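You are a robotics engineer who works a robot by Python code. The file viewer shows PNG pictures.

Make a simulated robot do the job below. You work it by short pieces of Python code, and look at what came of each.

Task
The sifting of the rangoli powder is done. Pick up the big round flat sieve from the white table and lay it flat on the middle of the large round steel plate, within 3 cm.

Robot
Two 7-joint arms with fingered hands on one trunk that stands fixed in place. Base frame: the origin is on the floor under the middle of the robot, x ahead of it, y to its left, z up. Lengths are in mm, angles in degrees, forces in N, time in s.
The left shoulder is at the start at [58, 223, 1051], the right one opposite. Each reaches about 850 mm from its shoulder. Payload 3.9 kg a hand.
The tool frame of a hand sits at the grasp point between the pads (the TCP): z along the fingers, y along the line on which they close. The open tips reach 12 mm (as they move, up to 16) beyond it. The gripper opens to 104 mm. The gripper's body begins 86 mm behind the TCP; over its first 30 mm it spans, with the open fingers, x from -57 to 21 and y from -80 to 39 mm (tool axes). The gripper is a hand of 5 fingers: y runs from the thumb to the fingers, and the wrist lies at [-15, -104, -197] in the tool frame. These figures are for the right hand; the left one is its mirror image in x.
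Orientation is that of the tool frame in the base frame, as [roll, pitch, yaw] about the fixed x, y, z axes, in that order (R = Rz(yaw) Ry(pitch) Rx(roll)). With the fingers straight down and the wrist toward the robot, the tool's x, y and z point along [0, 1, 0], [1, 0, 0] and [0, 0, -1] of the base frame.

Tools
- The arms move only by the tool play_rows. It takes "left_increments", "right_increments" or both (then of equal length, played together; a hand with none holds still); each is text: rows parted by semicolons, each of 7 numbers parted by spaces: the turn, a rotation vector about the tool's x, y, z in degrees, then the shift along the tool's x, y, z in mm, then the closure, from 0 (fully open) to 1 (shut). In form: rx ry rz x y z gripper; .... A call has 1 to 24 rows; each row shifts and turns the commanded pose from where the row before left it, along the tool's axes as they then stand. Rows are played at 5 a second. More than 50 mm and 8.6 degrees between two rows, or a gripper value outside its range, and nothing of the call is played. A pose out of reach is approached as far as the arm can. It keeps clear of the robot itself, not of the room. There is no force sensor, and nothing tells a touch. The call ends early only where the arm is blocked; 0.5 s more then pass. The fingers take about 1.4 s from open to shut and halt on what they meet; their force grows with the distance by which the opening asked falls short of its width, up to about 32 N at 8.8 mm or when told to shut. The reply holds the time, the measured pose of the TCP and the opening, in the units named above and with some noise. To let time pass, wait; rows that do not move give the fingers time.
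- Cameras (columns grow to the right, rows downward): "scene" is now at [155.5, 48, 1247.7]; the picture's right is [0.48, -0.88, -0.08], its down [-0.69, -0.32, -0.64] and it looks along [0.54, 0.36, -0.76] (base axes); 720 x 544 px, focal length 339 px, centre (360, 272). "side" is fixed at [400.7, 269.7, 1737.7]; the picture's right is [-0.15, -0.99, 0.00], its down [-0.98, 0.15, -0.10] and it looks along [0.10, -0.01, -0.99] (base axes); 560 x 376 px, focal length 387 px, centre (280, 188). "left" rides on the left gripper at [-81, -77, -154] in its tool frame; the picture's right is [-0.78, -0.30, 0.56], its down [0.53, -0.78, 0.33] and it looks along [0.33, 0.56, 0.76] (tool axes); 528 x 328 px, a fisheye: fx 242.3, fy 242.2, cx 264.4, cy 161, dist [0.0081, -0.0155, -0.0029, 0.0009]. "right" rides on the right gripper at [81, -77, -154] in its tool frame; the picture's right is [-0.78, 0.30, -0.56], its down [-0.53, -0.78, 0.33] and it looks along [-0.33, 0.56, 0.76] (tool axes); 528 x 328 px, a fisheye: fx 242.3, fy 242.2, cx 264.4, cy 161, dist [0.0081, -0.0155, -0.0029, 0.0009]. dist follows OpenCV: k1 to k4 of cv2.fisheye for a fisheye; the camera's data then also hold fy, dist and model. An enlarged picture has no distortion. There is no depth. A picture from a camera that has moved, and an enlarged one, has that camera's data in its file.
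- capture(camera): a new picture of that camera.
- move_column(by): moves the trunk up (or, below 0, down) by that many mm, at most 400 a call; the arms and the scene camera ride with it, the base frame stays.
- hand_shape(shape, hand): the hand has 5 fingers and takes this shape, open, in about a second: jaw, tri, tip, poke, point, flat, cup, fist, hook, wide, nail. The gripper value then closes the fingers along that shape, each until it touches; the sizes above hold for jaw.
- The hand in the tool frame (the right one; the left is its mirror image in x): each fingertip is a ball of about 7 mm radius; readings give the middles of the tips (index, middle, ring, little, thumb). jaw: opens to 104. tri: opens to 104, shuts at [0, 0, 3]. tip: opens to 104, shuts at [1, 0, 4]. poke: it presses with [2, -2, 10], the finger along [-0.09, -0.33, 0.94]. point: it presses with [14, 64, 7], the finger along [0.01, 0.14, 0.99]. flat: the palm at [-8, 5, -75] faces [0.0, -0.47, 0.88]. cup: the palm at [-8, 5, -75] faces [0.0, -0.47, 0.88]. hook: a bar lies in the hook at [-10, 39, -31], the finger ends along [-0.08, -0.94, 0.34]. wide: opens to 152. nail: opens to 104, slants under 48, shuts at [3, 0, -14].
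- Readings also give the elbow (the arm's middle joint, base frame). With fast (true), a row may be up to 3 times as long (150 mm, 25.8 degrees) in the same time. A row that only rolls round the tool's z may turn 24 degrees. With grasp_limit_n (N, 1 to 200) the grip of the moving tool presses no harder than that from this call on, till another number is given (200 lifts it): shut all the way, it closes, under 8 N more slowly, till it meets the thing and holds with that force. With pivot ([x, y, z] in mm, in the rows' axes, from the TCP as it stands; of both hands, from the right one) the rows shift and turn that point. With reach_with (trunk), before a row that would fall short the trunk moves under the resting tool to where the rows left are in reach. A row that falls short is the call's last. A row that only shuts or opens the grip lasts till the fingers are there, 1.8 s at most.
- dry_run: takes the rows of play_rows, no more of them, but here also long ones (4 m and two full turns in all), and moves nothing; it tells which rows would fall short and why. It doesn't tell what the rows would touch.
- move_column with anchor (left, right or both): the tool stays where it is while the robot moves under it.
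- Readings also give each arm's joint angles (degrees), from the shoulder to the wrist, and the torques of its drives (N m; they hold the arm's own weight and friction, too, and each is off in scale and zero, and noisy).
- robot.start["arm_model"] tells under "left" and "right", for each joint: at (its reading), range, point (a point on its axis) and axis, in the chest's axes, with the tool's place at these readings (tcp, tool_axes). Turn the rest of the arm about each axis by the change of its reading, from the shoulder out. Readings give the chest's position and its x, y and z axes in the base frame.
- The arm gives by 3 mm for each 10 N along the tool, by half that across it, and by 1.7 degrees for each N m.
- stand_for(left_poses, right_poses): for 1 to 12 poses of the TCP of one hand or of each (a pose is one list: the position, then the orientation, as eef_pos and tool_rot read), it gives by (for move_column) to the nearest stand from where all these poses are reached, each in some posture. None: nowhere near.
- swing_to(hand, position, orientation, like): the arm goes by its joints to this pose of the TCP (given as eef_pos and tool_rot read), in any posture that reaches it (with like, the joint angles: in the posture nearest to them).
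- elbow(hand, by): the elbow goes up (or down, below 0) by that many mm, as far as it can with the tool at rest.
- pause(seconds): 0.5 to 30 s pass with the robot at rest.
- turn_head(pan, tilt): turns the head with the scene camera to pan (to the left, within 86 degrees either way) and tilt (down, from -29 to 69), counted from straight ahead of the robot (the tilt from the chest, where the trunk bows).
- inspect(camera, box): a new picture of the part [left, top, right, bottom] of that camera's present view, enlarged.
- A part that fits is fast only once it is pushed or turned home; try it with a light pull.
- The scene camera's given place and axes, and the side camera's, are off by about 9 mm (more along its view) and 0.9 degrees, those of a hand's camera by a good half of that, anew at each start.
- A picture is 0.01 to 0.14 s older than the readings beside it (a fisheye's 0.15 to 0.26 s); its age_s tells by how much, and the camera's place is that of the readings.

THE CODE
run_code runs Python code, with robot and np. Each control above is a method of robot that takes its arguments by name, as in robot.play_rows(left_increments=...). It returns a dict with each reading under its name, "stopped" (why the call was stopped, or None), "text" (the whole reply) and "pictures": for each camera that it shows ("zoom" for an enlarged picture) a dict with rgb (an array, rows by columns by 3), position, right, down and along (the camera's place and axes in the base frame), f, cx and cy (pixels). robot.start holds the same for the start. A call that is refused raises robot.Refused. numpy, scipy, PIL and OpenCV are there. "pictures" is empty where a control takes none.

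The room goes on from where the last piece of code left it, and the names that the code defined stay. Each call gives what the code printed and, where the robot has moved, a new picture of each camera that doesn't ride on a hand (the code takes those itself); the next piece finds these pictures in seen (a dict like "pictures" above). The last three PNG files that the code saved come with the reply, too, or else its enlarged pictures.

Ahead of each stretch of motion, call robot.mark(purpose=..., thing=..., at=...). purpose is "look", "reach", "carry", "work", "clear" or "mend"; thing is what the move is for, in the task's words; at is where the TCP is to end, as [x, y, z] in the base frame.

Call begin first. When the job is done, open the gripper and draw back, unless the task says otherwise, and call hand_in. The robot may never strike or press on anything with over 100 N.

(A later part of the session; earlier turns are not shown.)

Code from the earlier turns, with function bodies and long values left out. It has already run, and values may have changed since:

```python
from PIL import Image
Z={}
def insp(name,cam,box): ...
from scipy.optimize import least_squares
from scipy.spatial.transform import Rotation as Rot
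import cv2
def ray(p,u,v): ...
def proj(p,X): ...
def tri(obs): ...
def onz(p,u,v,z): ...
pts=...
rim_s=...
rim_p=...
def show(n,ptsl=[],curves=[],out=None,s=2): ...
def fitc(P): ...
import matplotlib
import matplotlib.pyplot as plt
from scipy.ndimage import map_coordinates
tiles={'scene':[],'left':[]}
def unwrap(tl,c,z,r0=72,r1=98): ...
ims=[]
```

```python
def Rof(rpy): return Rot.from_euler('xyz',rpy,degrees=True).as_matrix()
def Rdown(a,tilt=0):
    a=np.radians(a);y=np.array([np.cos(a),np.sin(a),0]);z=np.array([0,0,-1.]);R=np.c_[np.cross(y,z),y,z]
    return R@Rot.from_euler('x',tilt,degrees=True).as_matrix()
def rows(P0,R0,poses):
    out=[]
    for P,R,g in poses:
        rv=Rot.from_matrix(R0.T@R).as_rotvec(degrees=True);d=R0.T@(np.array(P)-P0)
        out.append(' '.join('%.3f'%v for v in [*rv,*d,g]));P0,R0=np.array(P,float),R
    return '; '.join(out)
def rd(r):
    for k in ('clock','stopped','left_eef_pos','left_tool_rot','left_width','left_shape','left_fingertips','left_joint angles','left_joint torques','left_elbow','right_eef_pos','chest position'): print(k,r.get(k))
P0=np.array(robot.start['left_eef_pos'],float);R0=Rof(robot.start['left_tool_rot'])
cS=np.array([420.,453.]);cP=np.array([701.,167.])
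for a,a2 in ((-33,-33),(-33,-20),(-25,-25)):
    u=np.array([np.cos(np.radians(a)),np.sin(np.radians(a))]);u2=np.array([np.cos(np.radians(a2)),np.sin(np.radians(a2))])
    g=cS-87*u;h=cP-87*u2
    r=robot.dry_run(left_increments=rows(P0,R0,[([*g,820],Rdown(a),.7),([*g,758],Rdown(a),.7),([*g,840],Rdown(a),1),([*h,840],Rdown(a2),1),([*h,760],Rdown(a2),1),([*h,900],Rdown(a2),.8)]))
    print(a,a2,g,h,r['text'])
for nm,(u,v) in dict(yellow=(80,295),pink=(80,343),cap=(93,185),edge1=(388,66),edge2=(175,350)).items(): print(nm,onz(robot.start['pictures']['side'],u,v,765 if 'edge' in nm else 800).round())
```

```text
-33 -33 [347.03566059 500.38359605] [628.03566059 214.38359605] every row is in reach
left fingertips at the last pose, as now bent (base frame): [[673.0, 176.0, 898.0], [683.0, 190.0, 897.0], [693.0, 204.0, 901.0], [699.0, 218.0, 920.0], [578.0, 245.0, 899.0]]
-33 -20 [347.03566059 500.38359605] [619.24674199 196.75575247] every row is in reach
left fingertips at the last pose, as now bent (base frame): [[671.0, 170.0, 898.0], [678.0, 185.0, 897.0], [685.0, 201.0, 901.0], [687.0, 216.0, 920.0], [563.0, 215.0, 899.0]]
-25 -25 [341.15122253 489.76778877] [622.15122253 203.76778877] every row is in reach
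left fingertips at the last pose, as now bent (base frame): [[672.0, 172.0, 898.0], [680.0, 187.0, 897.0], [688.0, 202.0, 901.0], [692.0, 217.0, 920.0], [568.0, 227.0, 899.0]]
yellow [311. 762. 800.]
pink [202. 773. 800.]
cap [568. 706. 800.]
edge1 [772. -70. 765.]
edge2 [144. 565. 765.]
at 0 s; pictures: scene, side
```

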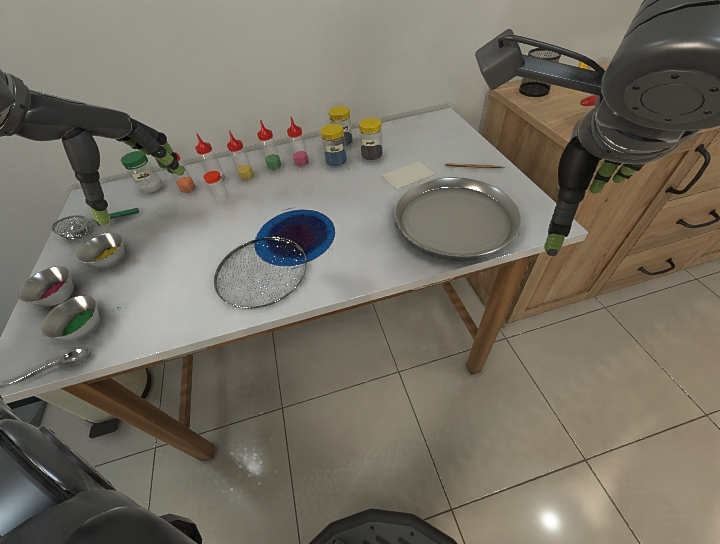

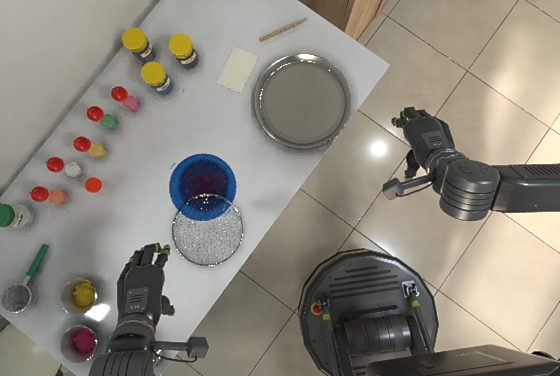

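```python
from scipy.spatial.transform import Slerp
def ease(n):
    t=np.arange(1,n+1)/n;return t*t*(3-2*t)*0.7+0.3*t
def seg(Pa,Ra,ga,Pb,Rb,gb,n,e=True):
    s=Slerp([0,1],Rot.from_matrix([Ra,Rb]));ts=ease(n) if e else np.arange(1,n+1)/n
    return [(np.array(Pa)+(np.array(Pb)-np.array(Pa))*t,s(min(t,1)).as_matrix(),ga+(gb-ga)*t) for t in ts]
A=-33;Rg=Rdown(A);uA=Rg[:,1];xA=Rg[:,0]
Ph=np.array([420,455,805.])-87*uA+3*xA
robot.mark(purpose='reach',thing='big round flat sieve',at=Ph.round().tolist())
r=robot.hand_shape(shape='nail',hand='left');rd(r)
cmdP,cmdR=np.array(r['left_eef_pos'],float),Rof(r['left_tool_rot'])
def play(poses,**k):
    global cmdP,cmdR,cmdG
    r=robot.play_rows(left_increments=rows(cmdP,cmdR,poses),**k)
    cmdP,cmdR,cmdG=np.array(poses[-1][0],float),poses[-1][1],poses[-1][2]
    rd(r);print('cmd',cmdP.round(1),'err',(np.array(r['left_eef_pos'])-cmdP).round(1))
    return r
rH=play(seg(cmdP,cmdR,0,Ph,Rg,0.75,9))
print(rH['text'])
p=robot.capture(camera='left')['pictures']['left']; Z['l1']=p; Image.fromarray(p['rgb']).resize((1056,656),Image.LANCZOS).save('l1.png')
```

```text
clock 0.9
stopped None
left_eef_pos [333.1, 504.6, 995.6]
left_tool_rot [-179.9, 0.1, 90.0]
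left_width 103.4
left_shape nail
left_fingertips [[0.6, 57.9, 2.8], [9.0, -4.0, -41.5], [25.5, -8.5, -50.0], [36.3, -8.8, -56.9], [0.1, -58.8, 1.6]]
left_joint angles [-2.0, 69.3, 62.7, 115.9, 82.8, -106.7, 7.6]
left_joint torques [4.73, 14.25, 3.74, 0.36, 0.0, 0.7, 0.03]
left_elbow [44.7, 535.2, 956.2]
right_eef_pos [517.4, 12.5, 979.6]
chest position [18.8, 1.2, 1057.2]
clock 4.0
stopped None
left_eef_pos [348.9, 502.8, 805.4]
left_tool_rot [179.9, 0.0, 57.0]
left_width 25.6
left_shape nail
left_fingertips [[-2.4, 20.5, -13.1], [9.0, -4.5, -47.7], [24.8, -7.1, -56.4], [36.5, -8.9, -62.0], [-2.0, -21.8, -15.1]]
left_joint angles [-7.0, 51.1, 47.1, 106.5, 82.9, -93.2, -39.8]
left_joint torques [3.87, 13.39, 4.39, 2.7, 0.58, 0.48, 0.11]
left_elbow [11.7, 489.2, 859.5]
right_eef_pos [517.4, 12.6, 979.6]
chest position [18.8, 1.1, 1057.2]
cmd [348.7 504.9 805. ] err [ 0.2 -2.1  0.4]
clock: 4.0
left_eef_pos: [348.9, 502.8, 805.4]
left_tool_rot: [179.9, 0.0, 57.0]
left_width: 25.6
left_shape: nail
left_fingertips: [[-2.4, 20.5, -13.1], [9.0, -4.5, -47.7], [24.8, -7.1, -56.4], [36.5, -8.9, -62.0], [-2.0, -21.8, -15.1]]
left_joint angles: [-7.0, 51.1, 47.1, 106.5, 82.9, -93.2, -39.8]
left_joint torques: [3.87, 13.39, 4.39, 2.7, 0.58, 0.48, 0.11]
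left_elbow: [11.7, 489.2, 859.5]
right_eef_pos: [517.4, 12.6, 979.6]
right_tool_rot: [-179.8, 0.0, 90.0]
right_width: 103.5
right_shape: jaw
right_fingertips: [[6.5, 58.1, 2.9], [-12.1, 59.4, 3.9], [-27.3, 58.2, 0.4], [-42.8, 56.5, -19.2], [-0.2, -59.1, 1.3]]
right_joint angles: [118.7, 17.4, -89.1, 100.0, -107.5, 88.5, -97.3]
right_joint torques: [15.71, 0.15, 7.59, -2.76, -0.62, -0.14, -0.18]
right_elbow: [357.4, -303.7, 1157.0]
left joints allow a turn about the tool's z of: [150.0, -100.0]
trunk travel left (down, up): [-175.0, 216.0]
chest position: [18.8, 1.1, 1057.2]
chest axes: [[0.9859, -0.0003, -0.1675], [0.0, 1.0, -0.002], [0.1675, 0.002, 0.9859]]
head pan, tilt: [28.8, 41.2]
at 4 s; pictures: scene, side, l1.png
```

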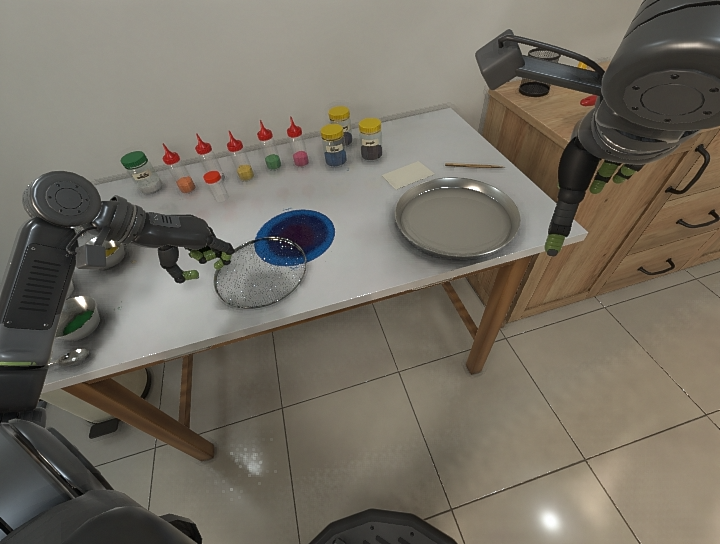

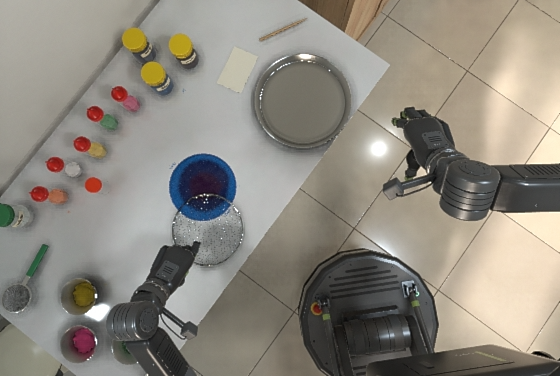

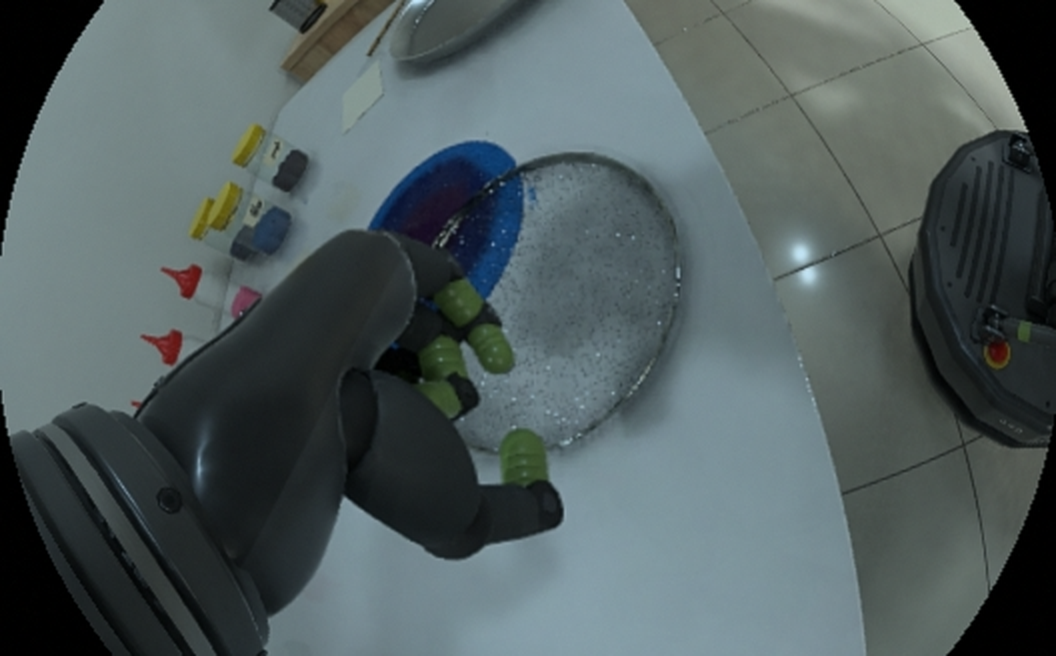

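```python
insp('sc_h','scene',[165,240,245,300])
insp('l_h','left',[215,150,305,265])
insp('l_h2','left',[200,55,360,235])
```

```text
sc_h {'position': array([ 155.5,   47.8, 1247.7]), 'right': array([ 0.4755, -0.8762, -0.0791]), 'down': array([-0.6946, -0.3188, -0.6449]), 'along': array([ 0.5398,  0.3615, -0.7602]), 'f': 3049.4, 'cx': 1755.0, 'cy': 290.0, 'age_s': 0.037, 'rgb': (544, 720, 3)}
l_h {'position': array([240.3, 477.2, 960.3]), 'right': array([-0.6684, -0.4914, -0.5583]), 'down': array([-0.3604,  0.8706, -0.3348]), 'along': array([ 0.6507, -0.0226, -0.759 ]), 'f': 1034.4, 'cx': 284.5, 'cy': 47.4, 'age_s': 0.249, 'rgb': (528, 528, 3)}
l_h2 {'position': array([240.3, 477.2, 960.3]), 'right': array([-0.6684, -0.4914, -0.5583]), 'down': array([-0.3604,  0.8706, -0.3348]), 'along': array([ 0.6507, -0.0226, -0.759 ]), 'f': 636.6, 'cx': 214.4, 'cy': 315.8, 'age_s': 0.249, 'rgb': (528, 528, 3)}
at 4 s; pictures: sc_h.png, l_h.png, l_h2.png
```

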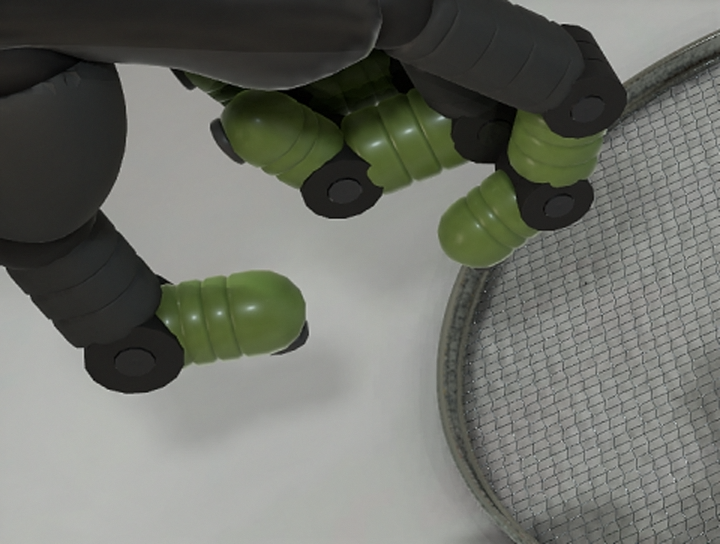

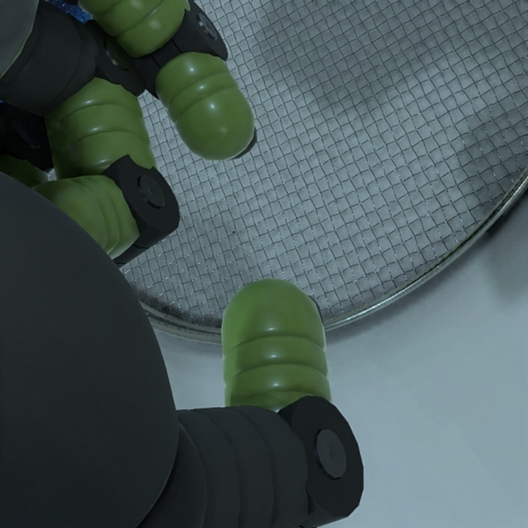

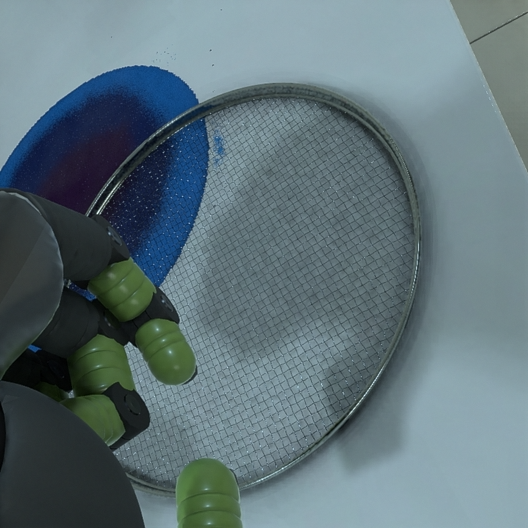

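```python
Pm=np.array(rH['left_eef_pos']);Rm=Rof(rH['left_tool_rot']);ft=np.array(rH['left_fingertips'])
W=Pm+ft@Rm.T
print(W.round(1))
for n in ('sc_h','l_h','l_h2'): print(n,proj(Z[n],W[[0,4]]).round(1))
insp('l_sp','left',[235,55,295,115])
insp('sc_sp','scene',[295,225,365,275])
insp('l0_tip','left',[228,165,292,245])
```

```text
[[364.8 489.6 818.5]
 [350.  512.8 853.1]
 [356.4 527.5 861.8]
 [361.2 538.3 867.4]
 [329.5 513.  820.5]]
sc_h [[463.4 241.9]
 [242.6 323. ]]
l_h [[228.7 121.2]
 [289.9 337.7]]
l_h2 [[180.1 361.2]
 [217.7 494.4]]
l_sp {'position': array([240.3, 477.2, 960.3]), 'right': array([-0.6684, -0.4914, -0.5583]), 'down': array([-0.3604,  0.8706, -0.3348]), 'along': array([ 0.6507, -0.0226, -0.759 ]), 'f': 1899.9, 'cx': 258.7, 'cy': 892.7, 'age_s': 0.249, 'rgb': (528, 528, 3)}
sc_sp {'position': array([ 155.5,   47.8, 1247.7]), 'right': array([ 0.4755, -0.8762, -0.0791]), 'down': array([-0.6946, -0.3188, -0.6449]), 'along': array([ 0.5398,  0.3615, -0.7602]), 'f': 3485.0, 'cx': 668.6, 'cy': 498.3, 'age_s': 0.037, 'rgb': (544, 720, 3)}
l0_tip {'position': array([240.3, 477.2, 960.3]), 'right': array([-0.6684, -0.4914, -0.5583]), 'down': array([-0.3604,  0.8706, -0.3348]), 'along': array([ 0.6507, -0.0226, -0.759 ]), 'f': 1519.9, 'cx': 292.9, 'cy': -25.1, 'age_s': 0.249, 'rgb': (528, 528, 3)}
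at 4 s; pictures: l_sp.png, sc_sp.png, l0_tip.png
```

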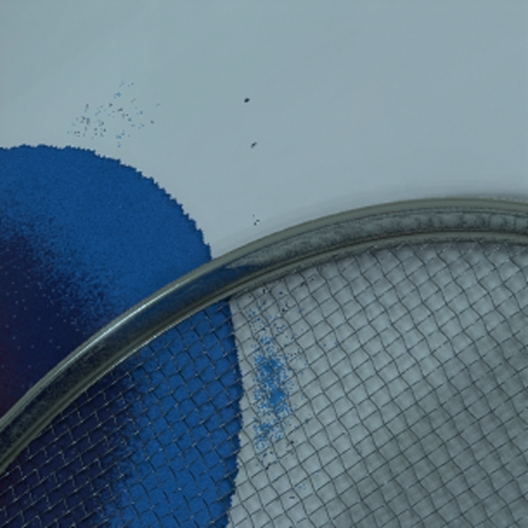

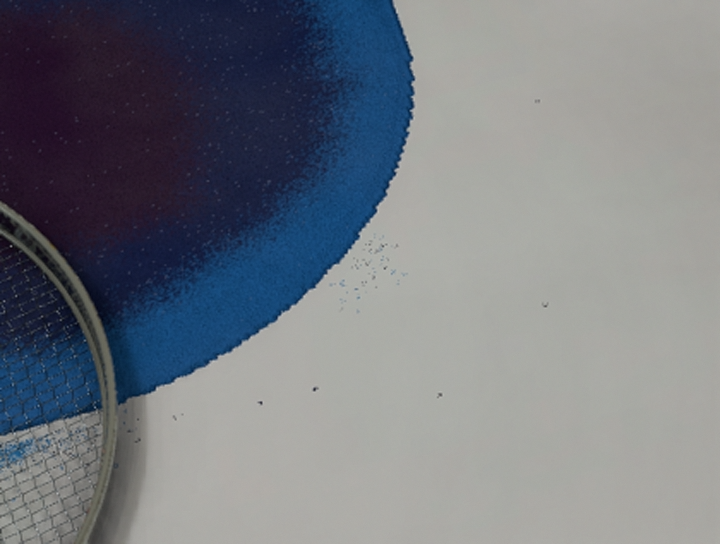

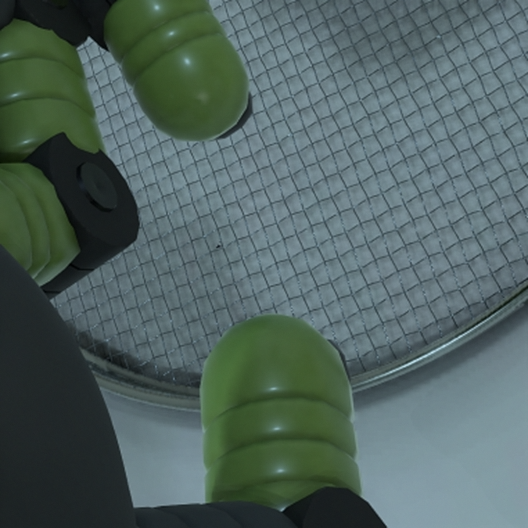

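```python
def camof(n): return {'sc':0,'sd':1,'l':2,'l0':2,'r':3}[n.split('_')[0]]
def corr(p,c):
    B=np.c_[p['right'],p['down'],p['along']];B2=B@Rot.from_rotvec(c[3:],degrees=True).as_matrix()
    q=dict(p);q['position']=p['position']+B@c[:3];q['right'],q['down'],q['along']=B2.T;return q
tp={k:pts[k] for k in 'ABCD'}
tp['s1']=[('sc_sp',315.5,389.3),('l_sp',246.7,100.5),('l_sieve',334.2,116)]
tp['s2']=[('sc_sp',260.5,403.3),('l_sp',254,145),('l_sieve',329,132.3)]
tp['s3']=[('l0_tip',218.5,246.5),('sc_h',585.5,283.5)]
tp['s4']=[('sc_sp',439.5,396),('l_sieve',362.7,82.3)]
tp['s5']=[('sc_sp',545.5,305),('l_sieve',345.3,45.5)]
tp['m1']=pts['smudge1'];tp['m2']=pts['smudge2']+[('l_sp',270,385)]
sig={k:(0.35 if k[0]=='s' else 0.8 if k in 'ABCD' else 2) for k in tp}
rim_s['l_h2']=[(285,83),(340,93),(385,127),(412,175),(422,240),(415,305),(385,372),(340,430),(290,467),(250,488),(200,103),(150,138),(105,187)]
W0=P0+np.array(robot.start['left_fingertips'])@R0.T
PR=np.array(robot.start['right_eef_pos']);WR=PR+np.array(robot.start['right_fingertips'])@Rof(robot.start['right_tool_rot']).T
ctrl=[('sc_h',474,232,0),('sc_h',264,312,4),('l_h',214,119,0),('l_h',274,331,4)]
keys=list(tp)
def unpack(x): return x[:24].reshape(4,6),x[24],x[25:29],x[29:33],x[33:39].reshape(2,3),x[39:].reshape(-1,2)
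def rres(q,u,v,X):
    d=(proj(q,X)[0]-[u,v]);return d*((X-q['position'])@q['along'])/q['f']
def res(x):
    C,zt,S,Pl,T,XY=unpack(x);o=[]
    for i in range(4): o+=list(C[i]/(np.array([4.5,4.5,7,.52,.52,.52])*(1 if i<2 else .55)))
    Q={n:corr(Z[n],C[camof(n)]) for n in Z if '_' in n}
    for k,xy in zip(keys,XY):
        for n,u,v in tp[k]: o+=list(rres(Q[n],u,v,np.r_[xy,zt+(0.6 if k in 'ABCD' else 0)])/sig[k])
    for rim,M in ((rim_s,S),(rim_p,Pl)):
        for n,l in rim.items():
            o+=[(np.linalg.norm(onz(Q[n],u,v,M[2])[:2]-M[:2])-M[3])/2.5 for u,v in l]
    for n,u,v,i in ctrl: o+=list(rres(Q[n],u,v,T[0 if i==0 else 1])/0.5)
    o+=list((T-W[[0,4]]).ravel()/1.2)
    return np.array(o)
x0=np.r_[np.zeros(24),765,420,455,772,88,700,167,790,122,W[[0,4]].ravel(),np.concatenate([tri(tp[k])[0][:2] for k in keys])]
sol=least_squares(res,x0);C,zt,S,Pl,T,XY=unpack(sol.x)
cov=np.linalg.inv(sol.jac.T@sol.jac);sd=np.sqrt(np.diag(cov))
np.set_printoptions(suppress=True,precision=2)
print(C,'\nzt',zt,sd[24],'\nS',S,sd[25:29],'\nPl',Pl,sd[29:33],'\nT',T-W[[0,4]],sol.cost,len(sol.fun))
Q={n:corr(Z[n],C[camof(n)]) for n in Z if '_' in n}
# thumb nail in tool y,z assuming its near side at x=-2-6.3
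def onplane(q,u,v,xt):
    o,d=ray(q,u,v);o=Rm.T@(o-Pm);d=Rm.T@d;return o+d*(xt-o[0])/d[0]
Tt=(T-Pm)@Rm;print('tips tool',Tt)
for n,u,v in (('sc_h',303,345),('sc_h',275,354),('sc_h',308,333),('l0_tip',343,352),('l0_tip',336,341)):
    print(n,[onplane(Q[n],u,v,Tt[1,0]+dx)-Tt[1] for dx in (-6,-4)])
for n,u,v in (('l0_tip',252,100),('l0_tip',250,116),('l0_tip',238,130),('l0_tip',222,137)):
    print('idx',n,[onplane(Q[n],u,v,Tt[0,0]+dx)-Tt[0] for dx in (-5,-3)])
```

```text
[[-6.16  1.97  3.9   0.04  0.12 -0.06]
 [-2.1   1.03 -0.75 -0.22 -0.27  0.51]
 [ 2.66 -0.92  2.49 -0.4   0.1  -0.01]
 [-0.06 -4.65  5.72 -0.13  0.24  0.32]] 
zt 761.8562025678118 1.0875817909678616 
S [418.45 457.37 767.11  89.09] [1.02 1.05 1.38 0.46] 
Pl [703.9  169.9  781.97 122.49] [2.11 1.83 1.41 0.63] 
T [[-0.83 -0.17  0.72]
 [ 0.65 -1.14 -0.05]] 31.064753300311782 241
tips tool [[ -3.    19.9  -13.82]
 [ -2.6  -20.64 -15.04]]
sc_h [array([-6.  ,  3.81,  5.83]), array([-4.  ,  3.4 ,  7.64])]
sc_h [array([-6.  , -1.28,  5.22]), array([-4.  , -1.72,  7.02])]
sc_h [array([-6.  ,  5.8 ,  3.49]), array([-4.  ,  5.39,  5.29])]
l0_tip [array([-6.  ,  2.76,  6.38]), array([-4.  ,  4.32, 10.26])]
l0_tip [array([-6.  ,  3.96,  5.64]), array([-4.  ,  5.55,  9.51])]
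idx l0_tip [array([-5.  , -4.13,  5.05]), array([-3.  , -1.67,  8.91])]
idx l0_tip [array([-5.  , -7.03,  3.23]), array([-3.  , -4.65,  7.04])]
idx l0_tip [array([ -5.  , -10.21,  -0.72]), array([-3.  , -7.92,  2.98])]
idx l0_tip [array([ -5.  , -12.4 ,  -4.86]), array([ -3.  , -10.16,  -1.28])]
at 4 s; pictures: none, as the robot has not moved
```

```python
def triQ(obs):
    A=np.zeros((3,3));b=np.zeros(3);rs=[]
    for q,u,v in obs:
        o,d=ray(q,u,v);M=np.eye(3)-np.outer(d,d);A+=M;b+=M@o;rs.append((o,M))
    X=np.linalg.solve(A,b);return X,[round(float(np.linalg.norm(M@(X-o))),1) for o,M in rs]
for nm,o in (('thumbIP',[(Q['sc_h'],134,362),(Q['l_h'],331,454)]),('idxDIP',[(Q['sc_h'],565,205),(Q['l_h'],203,25)]),('nailcorner',[(Q['sc_h'],303,344),(Q['l0_tip'],341,348)])):
    X,e=triQ(o);print(nm,(X-Pm)@Rm,e)
print('sieve centre in tool',(np.r_[S[:2],S[2]]-Pm)@Rm)
th=np.radians(np.arange(0,360,2.))
circ=lambda c,r,z:np.c_[c[0]+r*np.cos(th),c[1]+r*np.sin(th),np.full(len(th),z)]
for n in ('l_h','sc_h'):
    show(n,[],[(proj(Q[n],circ(S,87.7,zt+6)),(255,0,0)),(proj(Q[n],circ(S,86,zt)),(255,255,0))])
```

```text
thumbIP [ -9.85 -42.83 -22.29] [0.2, 0.2]
idxDIP [ -8.21  37.36 -16.1 ] [0.2, 0.2]
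nailcorner [ -8.19 -17.07  -8.67] [0.4, 0.4]
sieve centre in tool [-0.22 83.   38.43]
at 4 s; pictures: l_h_o.png, sc_h_o.png
```

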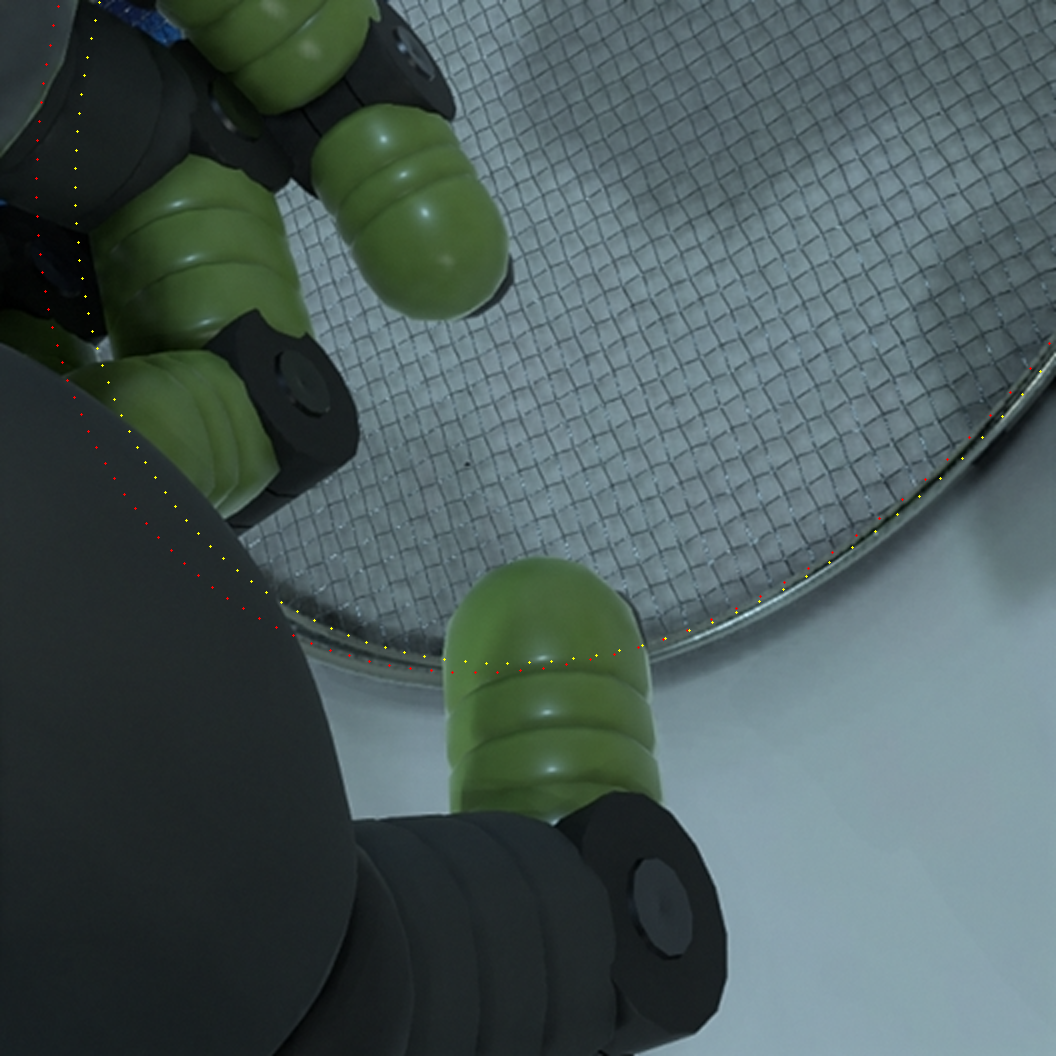

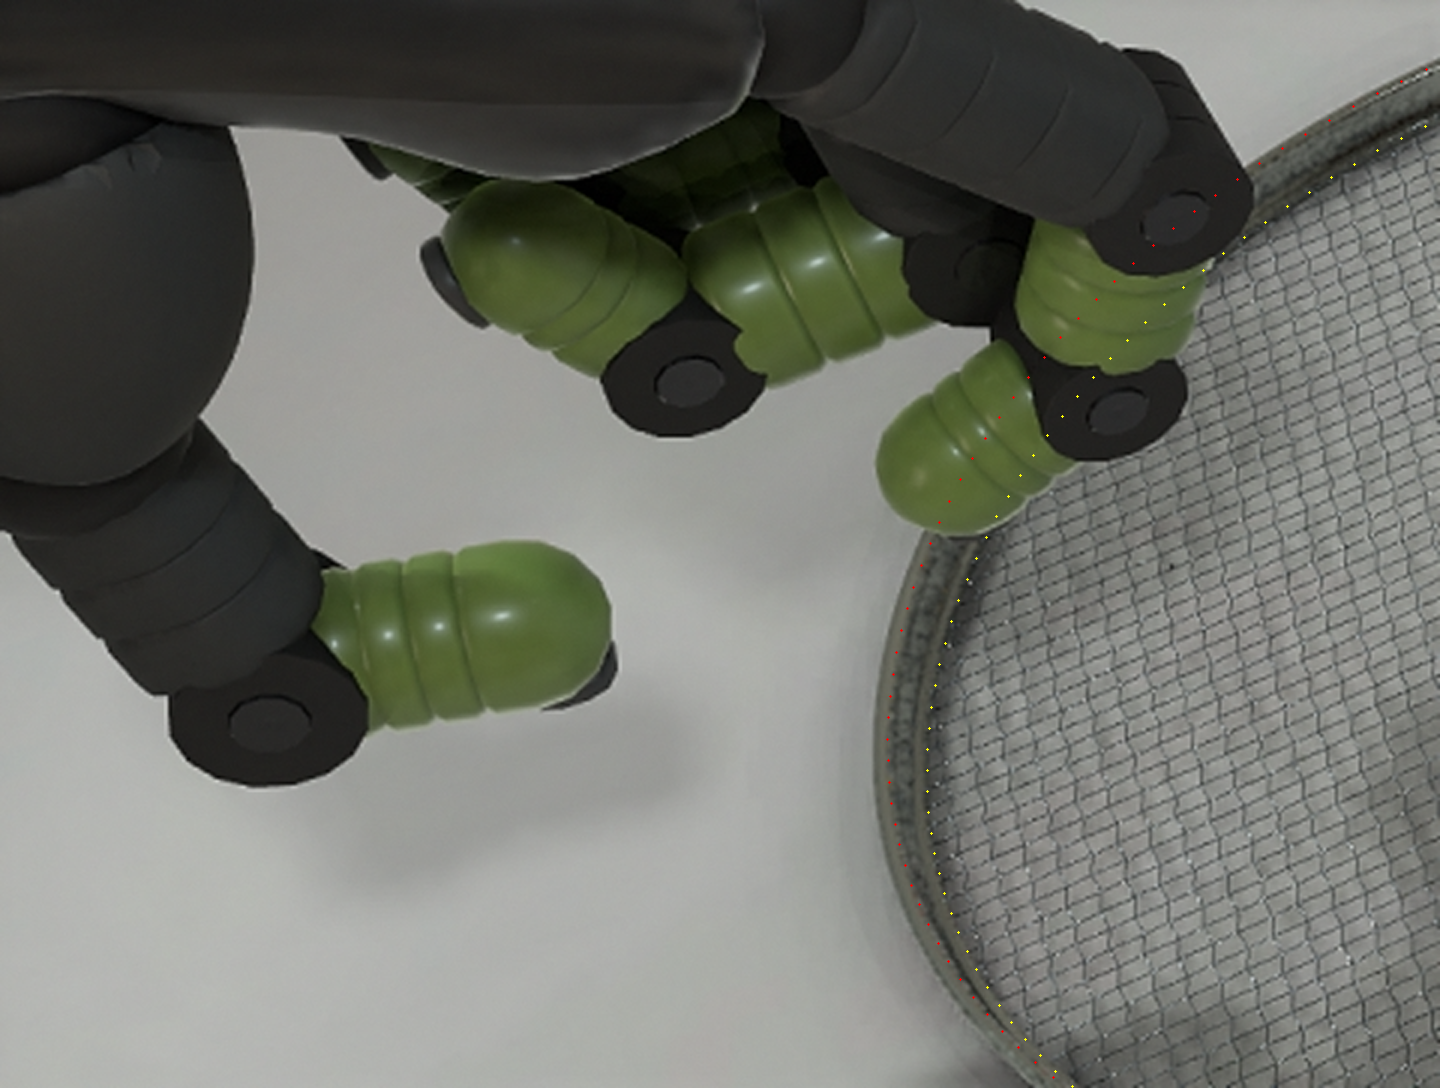

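```python
Rt=Rdown(A,-4)
pin=np.array([-2.5,-0.5,-14.])   # pinch point in the tool frame
rimpt=np.r_[S[:2],0]-87.6*uA
Pg=rimpt-Rt@pin;Pg[2]=754.5
print(Pg)
robot.mark(purpose='reach',thing='big round flat sieve',at=Pg.round().tolist())
cmdP=0.5*(cmdP+Pm)
mid=Pg+[0,0,16]
rG=play(seg(cmdP,cmdR,.75,mid,Rt,.83,3,False)+[(Pg+[0,0,8],Rt,.83),(Pg+[0,0,3],Rt,.83),(Pg,Rt,.83)])
insp('sc_g','scene',[185,255,255,308])
insp('l_g','left',[225,160,295,240])
```

```text
[347.58 506.37 754.5 ]
clock 5.4
stopped None
left_eef_pos [347.2, 506.2, 755.5]
left_tool_rot [176.3, -0.1, 56.9]
left_width 17.4
left_shape nail
left_fingertips [[-3.9, 16.2, -13.3], [9.0, -4.5, -47.7], [25.3, -7.5, -56.5], [36.4, -8.0, -60.9], [-2.8, -16.6, -15.1]]
left_joint angles [-8.5, 44.5, 46.1, 103.4, 81.0, -88.2, -48.3]
left_joint torques [3.41, 12.0, 4.21, 3.12, 0.58, 0.57, 0.04]
left_elbow [0.7, 464.5, 834.7]
right_eef_pos [517.4, 12.6, 979.7]
chest position [18.7, 1.1, 1057.1]
cmd [347.6 506.4 754.5] err [-0.4 -0.2  1. ]
sc_g {'position': array([ 155.4,   47.8, 1247.7]), 'right': array([ 0.48, -0.88, -0.08]), 'down': array([-0.69, -0.32, -0.64]), 'along': array([ 0.54,  0.36, -0.76]), 'f': 3477.7, 'cx': 1797.0, 'cy': 174.5, 'age_s': 0.034, 'rgb': (544, 720, 3)}
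l_g {'position': array([230.6, 484. , 903.4]), 'right': array([-0.64, -0.51, -0.58]), 'down': array([-0.34,  0.86, -0.38]), 'along': array([ 0.69, -0.05, -0.72]), 'f': 1527.2, 'cx': 293.1, 'cy': 6.5, 'age_s': 0.246, 'rgb': (528, 528, 3)}
at 5 s; pictures: scene, side, sc_g.png, l_g.png
```

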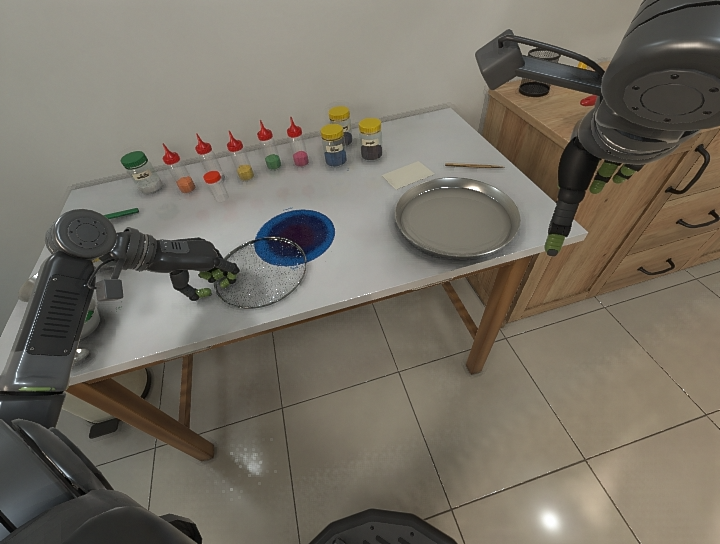

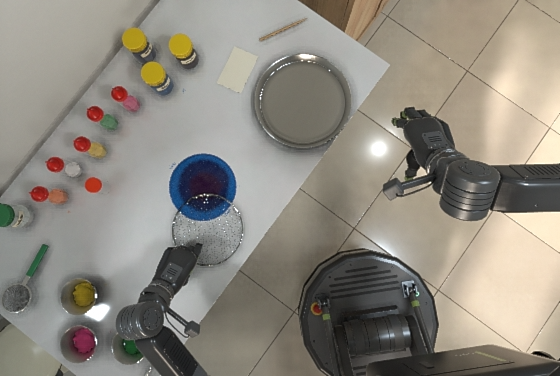

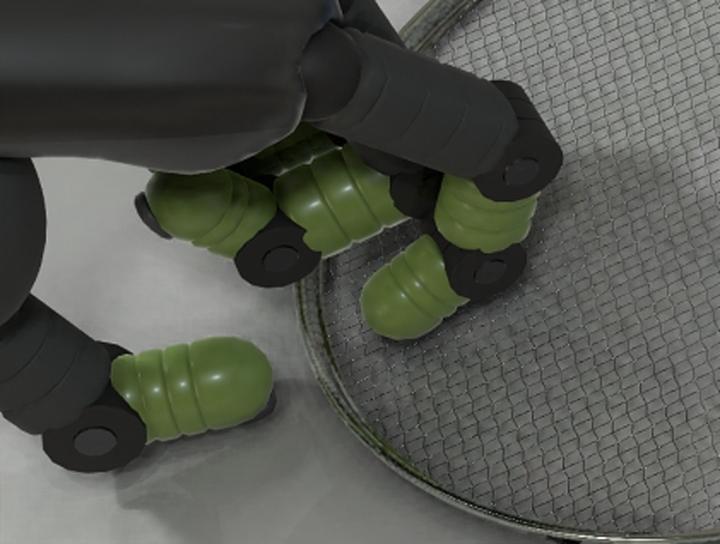

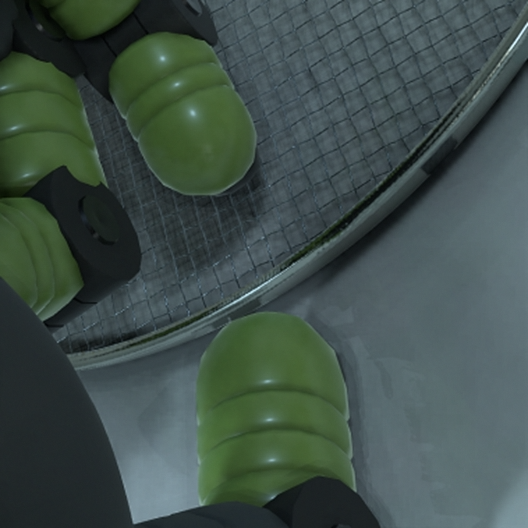

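```python
p=insp('sc_g2','scene',[188,283,218,306])
im=p['rgb'].astype(float);g=cv2.GaussianBlur(im,(0,0),2)
Image.fromarray(np.clip((g-70)*3.2,0,255).astype(np.uint8)).save('e1.png')
Pm=np.array(rG['left_eef_pos']);Rm=Rof(rG['left_tool_rot']);Wg=Pm+np.array(rG['left_fingertips'])@Rm.T
print(Wg[[0,4]])
q=corr(p,C[0])
for dz in (0,-1,-2,-3):
    X=Wg[4].copy();Xm=X.copy();Xm[2]=2*(zt+dz)-X[2];print(dz,proj(q,X),proj(q,Xm))
p=insp('l_g2','left',[255,195,315,255])
g=cv2.GaussianBlur(p['rgb'].astype(float),(0,0),2)
Image.fromarray(np.clip((g-40)*3.2,0,255).astype(np.uint8)).save('e2.png')
```

```text
sc_g2 {'position': array([ 155.4,   47.8, 1247.7]), 'right': array([ 0.48, -0.88, -0.08]), 'down': array([-0.69, -0.32, -0.64]), 'along': array([ 0.54,  0.36, -0.76]), 'f': 5421.1, 'cx': 2872.0, 'cy': -88.0, 'age_s': 0.034, 'rgb': (544, 720, 3)}
[[357.88 494.55 769.81]
 [330.96 513.41 769.49]]
0 [[416.29 227.64]] [[471.28 306.2 ]]
-1 [[416.29 227.64]] [[478.34 316.27]]
-2 [[416.29 227.64]] [[485.36 326.3 ]]
-3 [[416.29 227.64]] [[492.34 336.28]]
l_g2 {'position': array([230.6, 484. , 903.4]), 'right': array([-0.64, -0.51, -0.58]), 'down': array([-0.34,  0.86, -0.38]), 'along': array([ 0.69, -0.05, -0.72]), 'f': 1930.3, 'cx': 88.0, 'cy': -272.6, 'age_s': 0.246, 'rgb': (528, 528, 3)}
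at 5 s; pictures: e1.png, l_g2.png, e2.png
```

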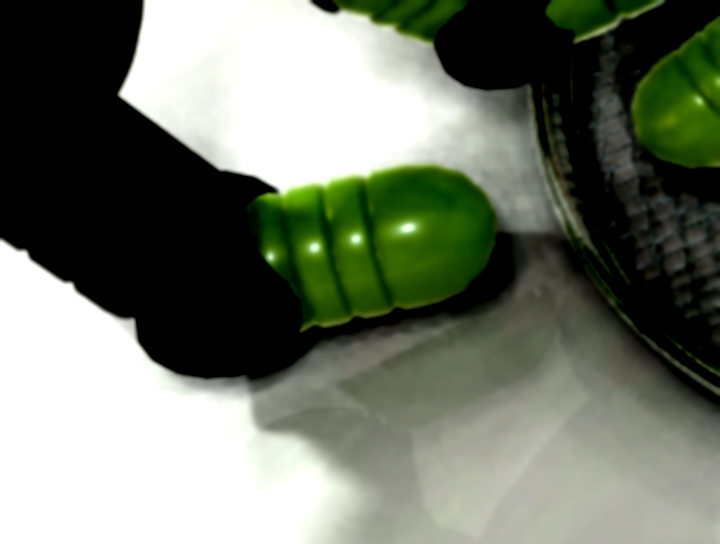

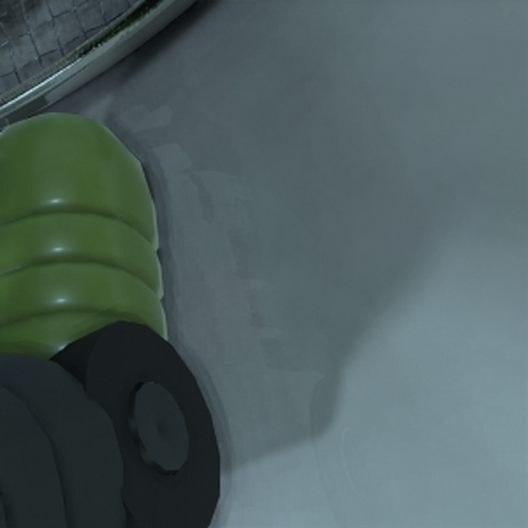

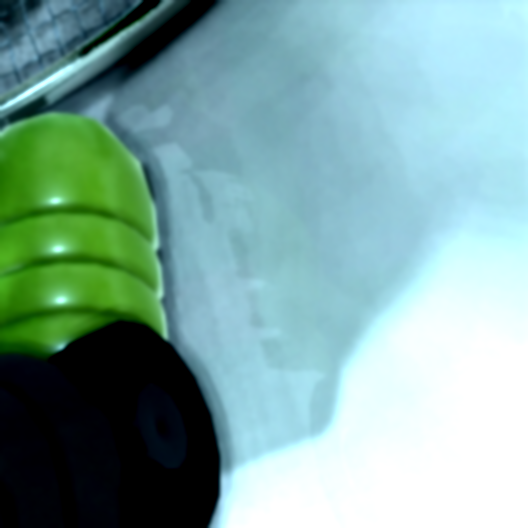

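```python
Pg2=Pg+[0,0,-1]
rC=play([(Pg2,Rt,.88),(Pg2,Rt,1.0)])
insp('sc_c','scene',[185,255,255,308])
insp('l_c','left',[225,160,295,240])
```

```text
clock 7.3
stopped None
left_eef_pos [347.4, 506.3, 755.2]
left_tool_rot [176.2, -0.2, 57.1]
left_width 0.0
left_shape nail
left_fingertips [[-4.9, 5.8, -12.8], [9.1, -4.1, -53.6], [24.9, -7.1, -59.3], [35.4, -6.9, -65.6], [-3.1, -7.8, -14.9]]
left_joint angles [-8.5, 44.4, 46.1, 103.4, 81.0, -88.1, -48.3]
left_joint torques [2.71, 11.35, 3.55, 3.06, 0.43, 0.23, 0.06]
left_elbow [0.7, 464.5, 834.7]
right_eef_pos [517.2, 12.7, 979.7]
chest position [18.5, 0.8, 1057.2]
cmd [347.6 506.4 753.5] err [-0.2 -0.1  1.7]
sc_c {'position': array([ 155.2,   47.5, 1247.8]), 'right': array([ 0.48, -0.88, -0.08]), 'down': array([-0.69, -0.32, -0.65]), 'along': array([ 0.54,  0.36, -0.76]), 'f': 3477.7, 'cx': 1797.0, 'cy': 174.5, 'age_s': 0.039, 'rgb': (544, 720, 3)}
l_c {'position': array([230.6, 483.9, 902.9]), 'right': array([-0.64, -0.51, -0.58]), 'down': array([-0.34,  0.86, -0.38]), 'along': array([ 0.69, -0.05, -0.72]), 'f': 1527.2, 'cx': 293.1, 'cy': 6.5, 'age_s': 0.25, 'rgb': (528, 528, 3)}
at 7 s; pictures: scene, side, sc_c.png, l_c.png
```

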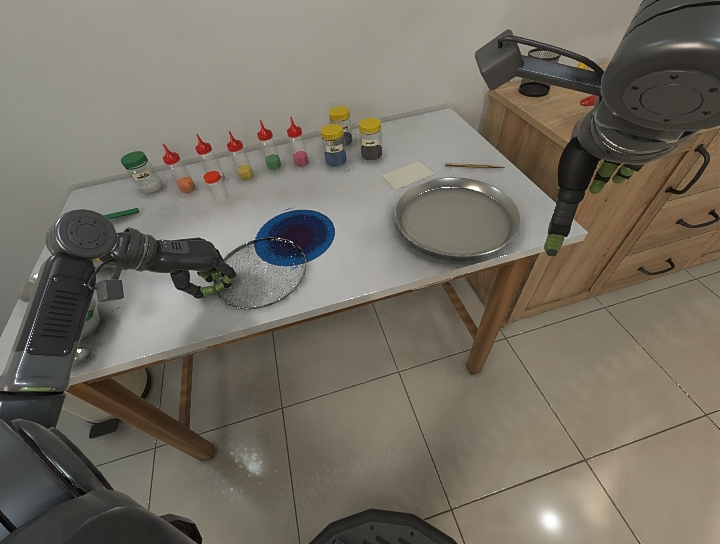

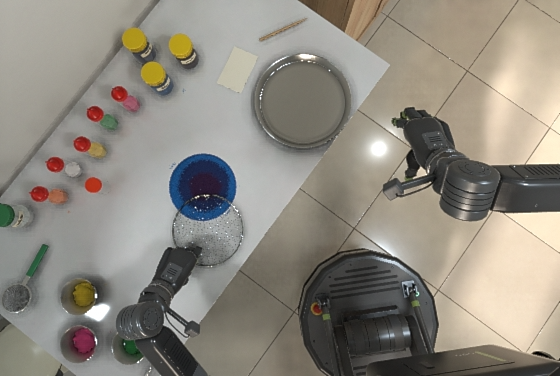

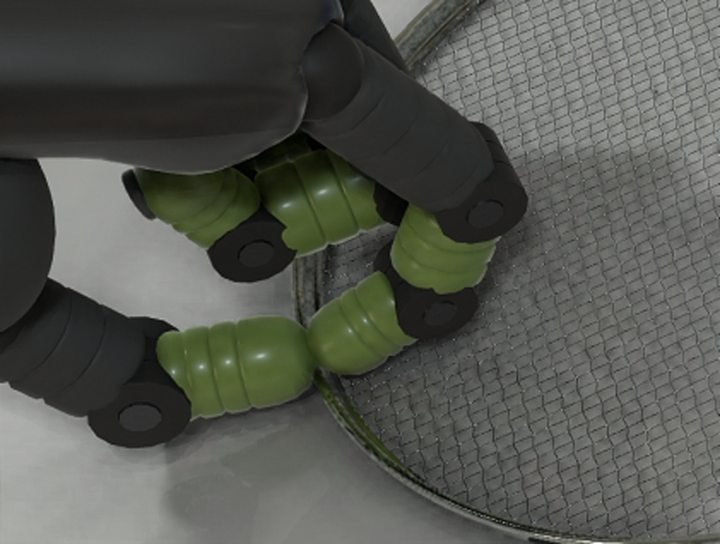

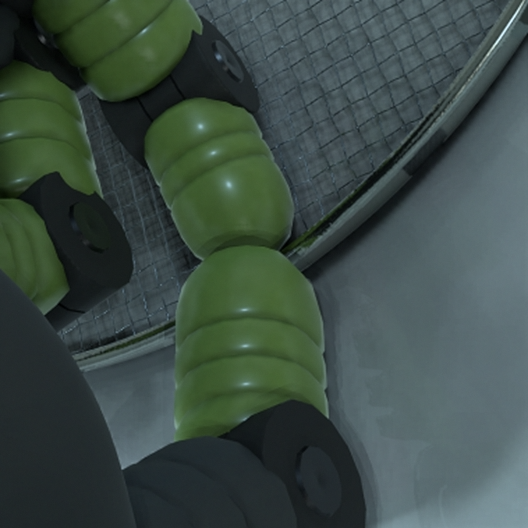

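```python
robot.mark(purpose='carry',thing='big round flat sieve',at=(Pg2+[0,0,28]).round().tolist())
rL=play([(Pg2+[0,0,d],Rt,1.0) for d in (5,12,20,28)])
insp('sc_l','scene',[180,220,320,325])
insp('l_l','left',[225,160,295,240])
```

```text
clock 8.6
stopped None
left_eef_pos [346.0, 508.0, 781.1]
left_tool_rot [176.2, -0.3, 57.1]
left_width 0.0
left_shape nail
left_fingertips [[-3.7, 5.5, -12.6], [8.9, -1.9, -57.9], [25.0, -5.5, -64.6], [37.4, -5.1, -70.4], [-3.1, -7.8, -14.9]]
left_joint angles [-8.3, 46.6, 48.4, 104.9, 82.8, -90.6, -45.5]
left_joint torques [4.0, 12.72, 4.06, 2.86, 0.71, 0.44, 0.07]
left_elbow [6.1, 471.0, 841.4]
right_eef_pos [517.4, 12.5, 979.7]
chest position [18.6, 1.1, 1057.2]
cmd [347.6 506.4 781.5] err [-1.6  1.6 -0.4]
sc_l {'position': array([ 155.4,   47.7, 1247.8]), 'right': array([ 0.48, -0.88, -0.08]), 'down': array([-0.69, -0.32, -0.64]), 'along': array([ 0.54,  0.36, -0.76]), 'f': 1742.5, 'cx': 925.7, 'cy': 269.4, 'age_s': 0.025, 'rgb': (544, 720, 3)}
l_l {'position': array([229.2, 484.7, 930.3]), 'right': array([-0.64, -0.51, -0.58]), 'down': array([-0.34,  0.86, -0.38]), 'along': array([ 0.69, -0.05, -0.72]), 'f': 1527.2, 'cx': 293.1, 'cy': 6.5, 'age_s': 0.237, 'rgb': (528, 528, 3)}
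at 9 s; pictures: scene, side, sc_l.png, l_l.png
```

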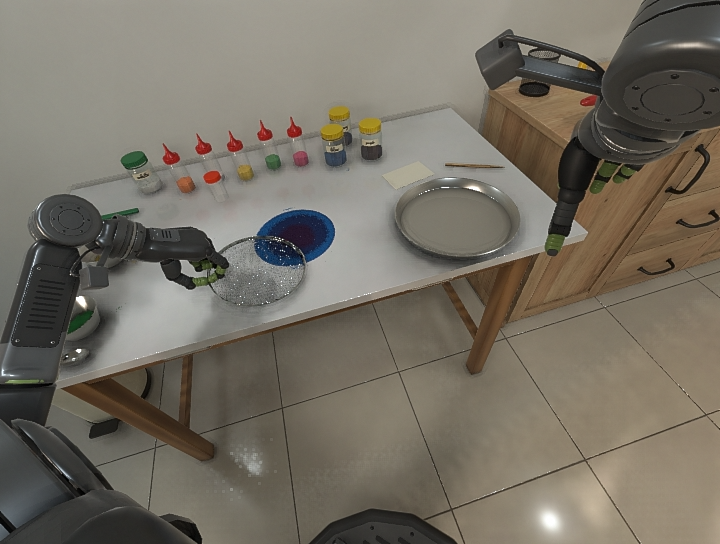

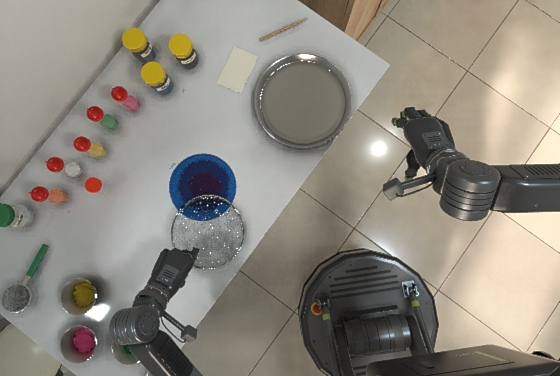

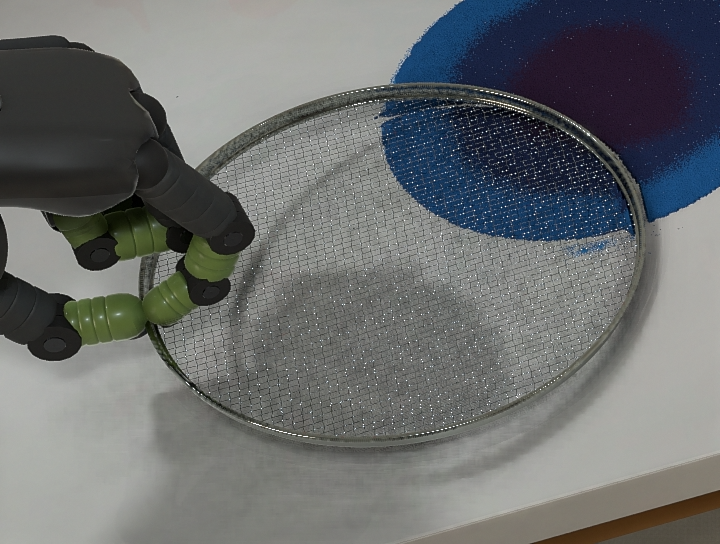

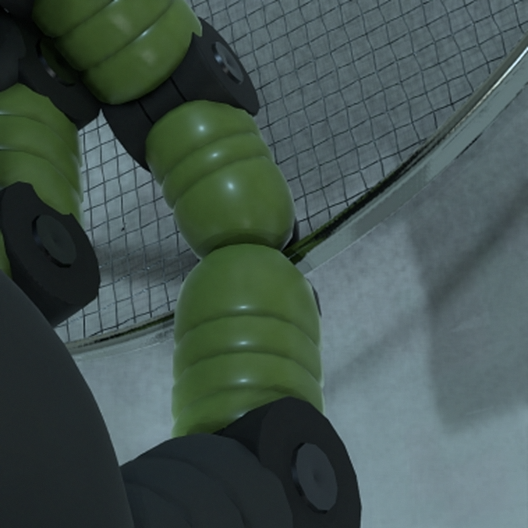

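```python
insp('l_l2','left',[215,40,385,235])
insp('sd_l','side',[150,170,270,290])
insp('sc_l3','scene',[250,225,320,290])
```

```text
l_l2 {'position': array([229.2, 484.7, 930.3]), 'right': array([-0.64, -0.51, -0.58]), 'down': array([-0.34,  0.86, -0.38]), 'along': array([ 0.69, -0.05, -0.72]), 'f': 556.6, 'cx': 159.5, 'cy': 335.7, 'age_s': 0.237, 'rgb': (528, 528, 3)}
sd_l {'position': array([ 400.7,  269.7, 1737.7]), 'right': array([-0.15, -0.99,  0.  ]), 'down': array([-0.98,  0.15, -0.1 ]), 'along': array([ 0.1 , -0.01, -0.99]), 'f': 1212.7, 'cx': 499.3, 'cy': 56.4, 'age_s': 0.021, 'rgb': (376, 560, 3)}
sc_l3 {'position': array([ 155.4,   47.7, 1247.8]), 'right': array([ 0.48, -0.88, -0.08]), 'down': array([-0.69, -0.32, -0.64]), 'along': array([ 0.54,  0.36, -0.76]), 'f': 2835.7, 'cx': 987.7, 'cy': 393.4, 'age_s': 0.025, 'rgb': (544, 720, 3)}
at 9 s; pictures: l_l2.png, sd_l.png, sc_l3.png
```

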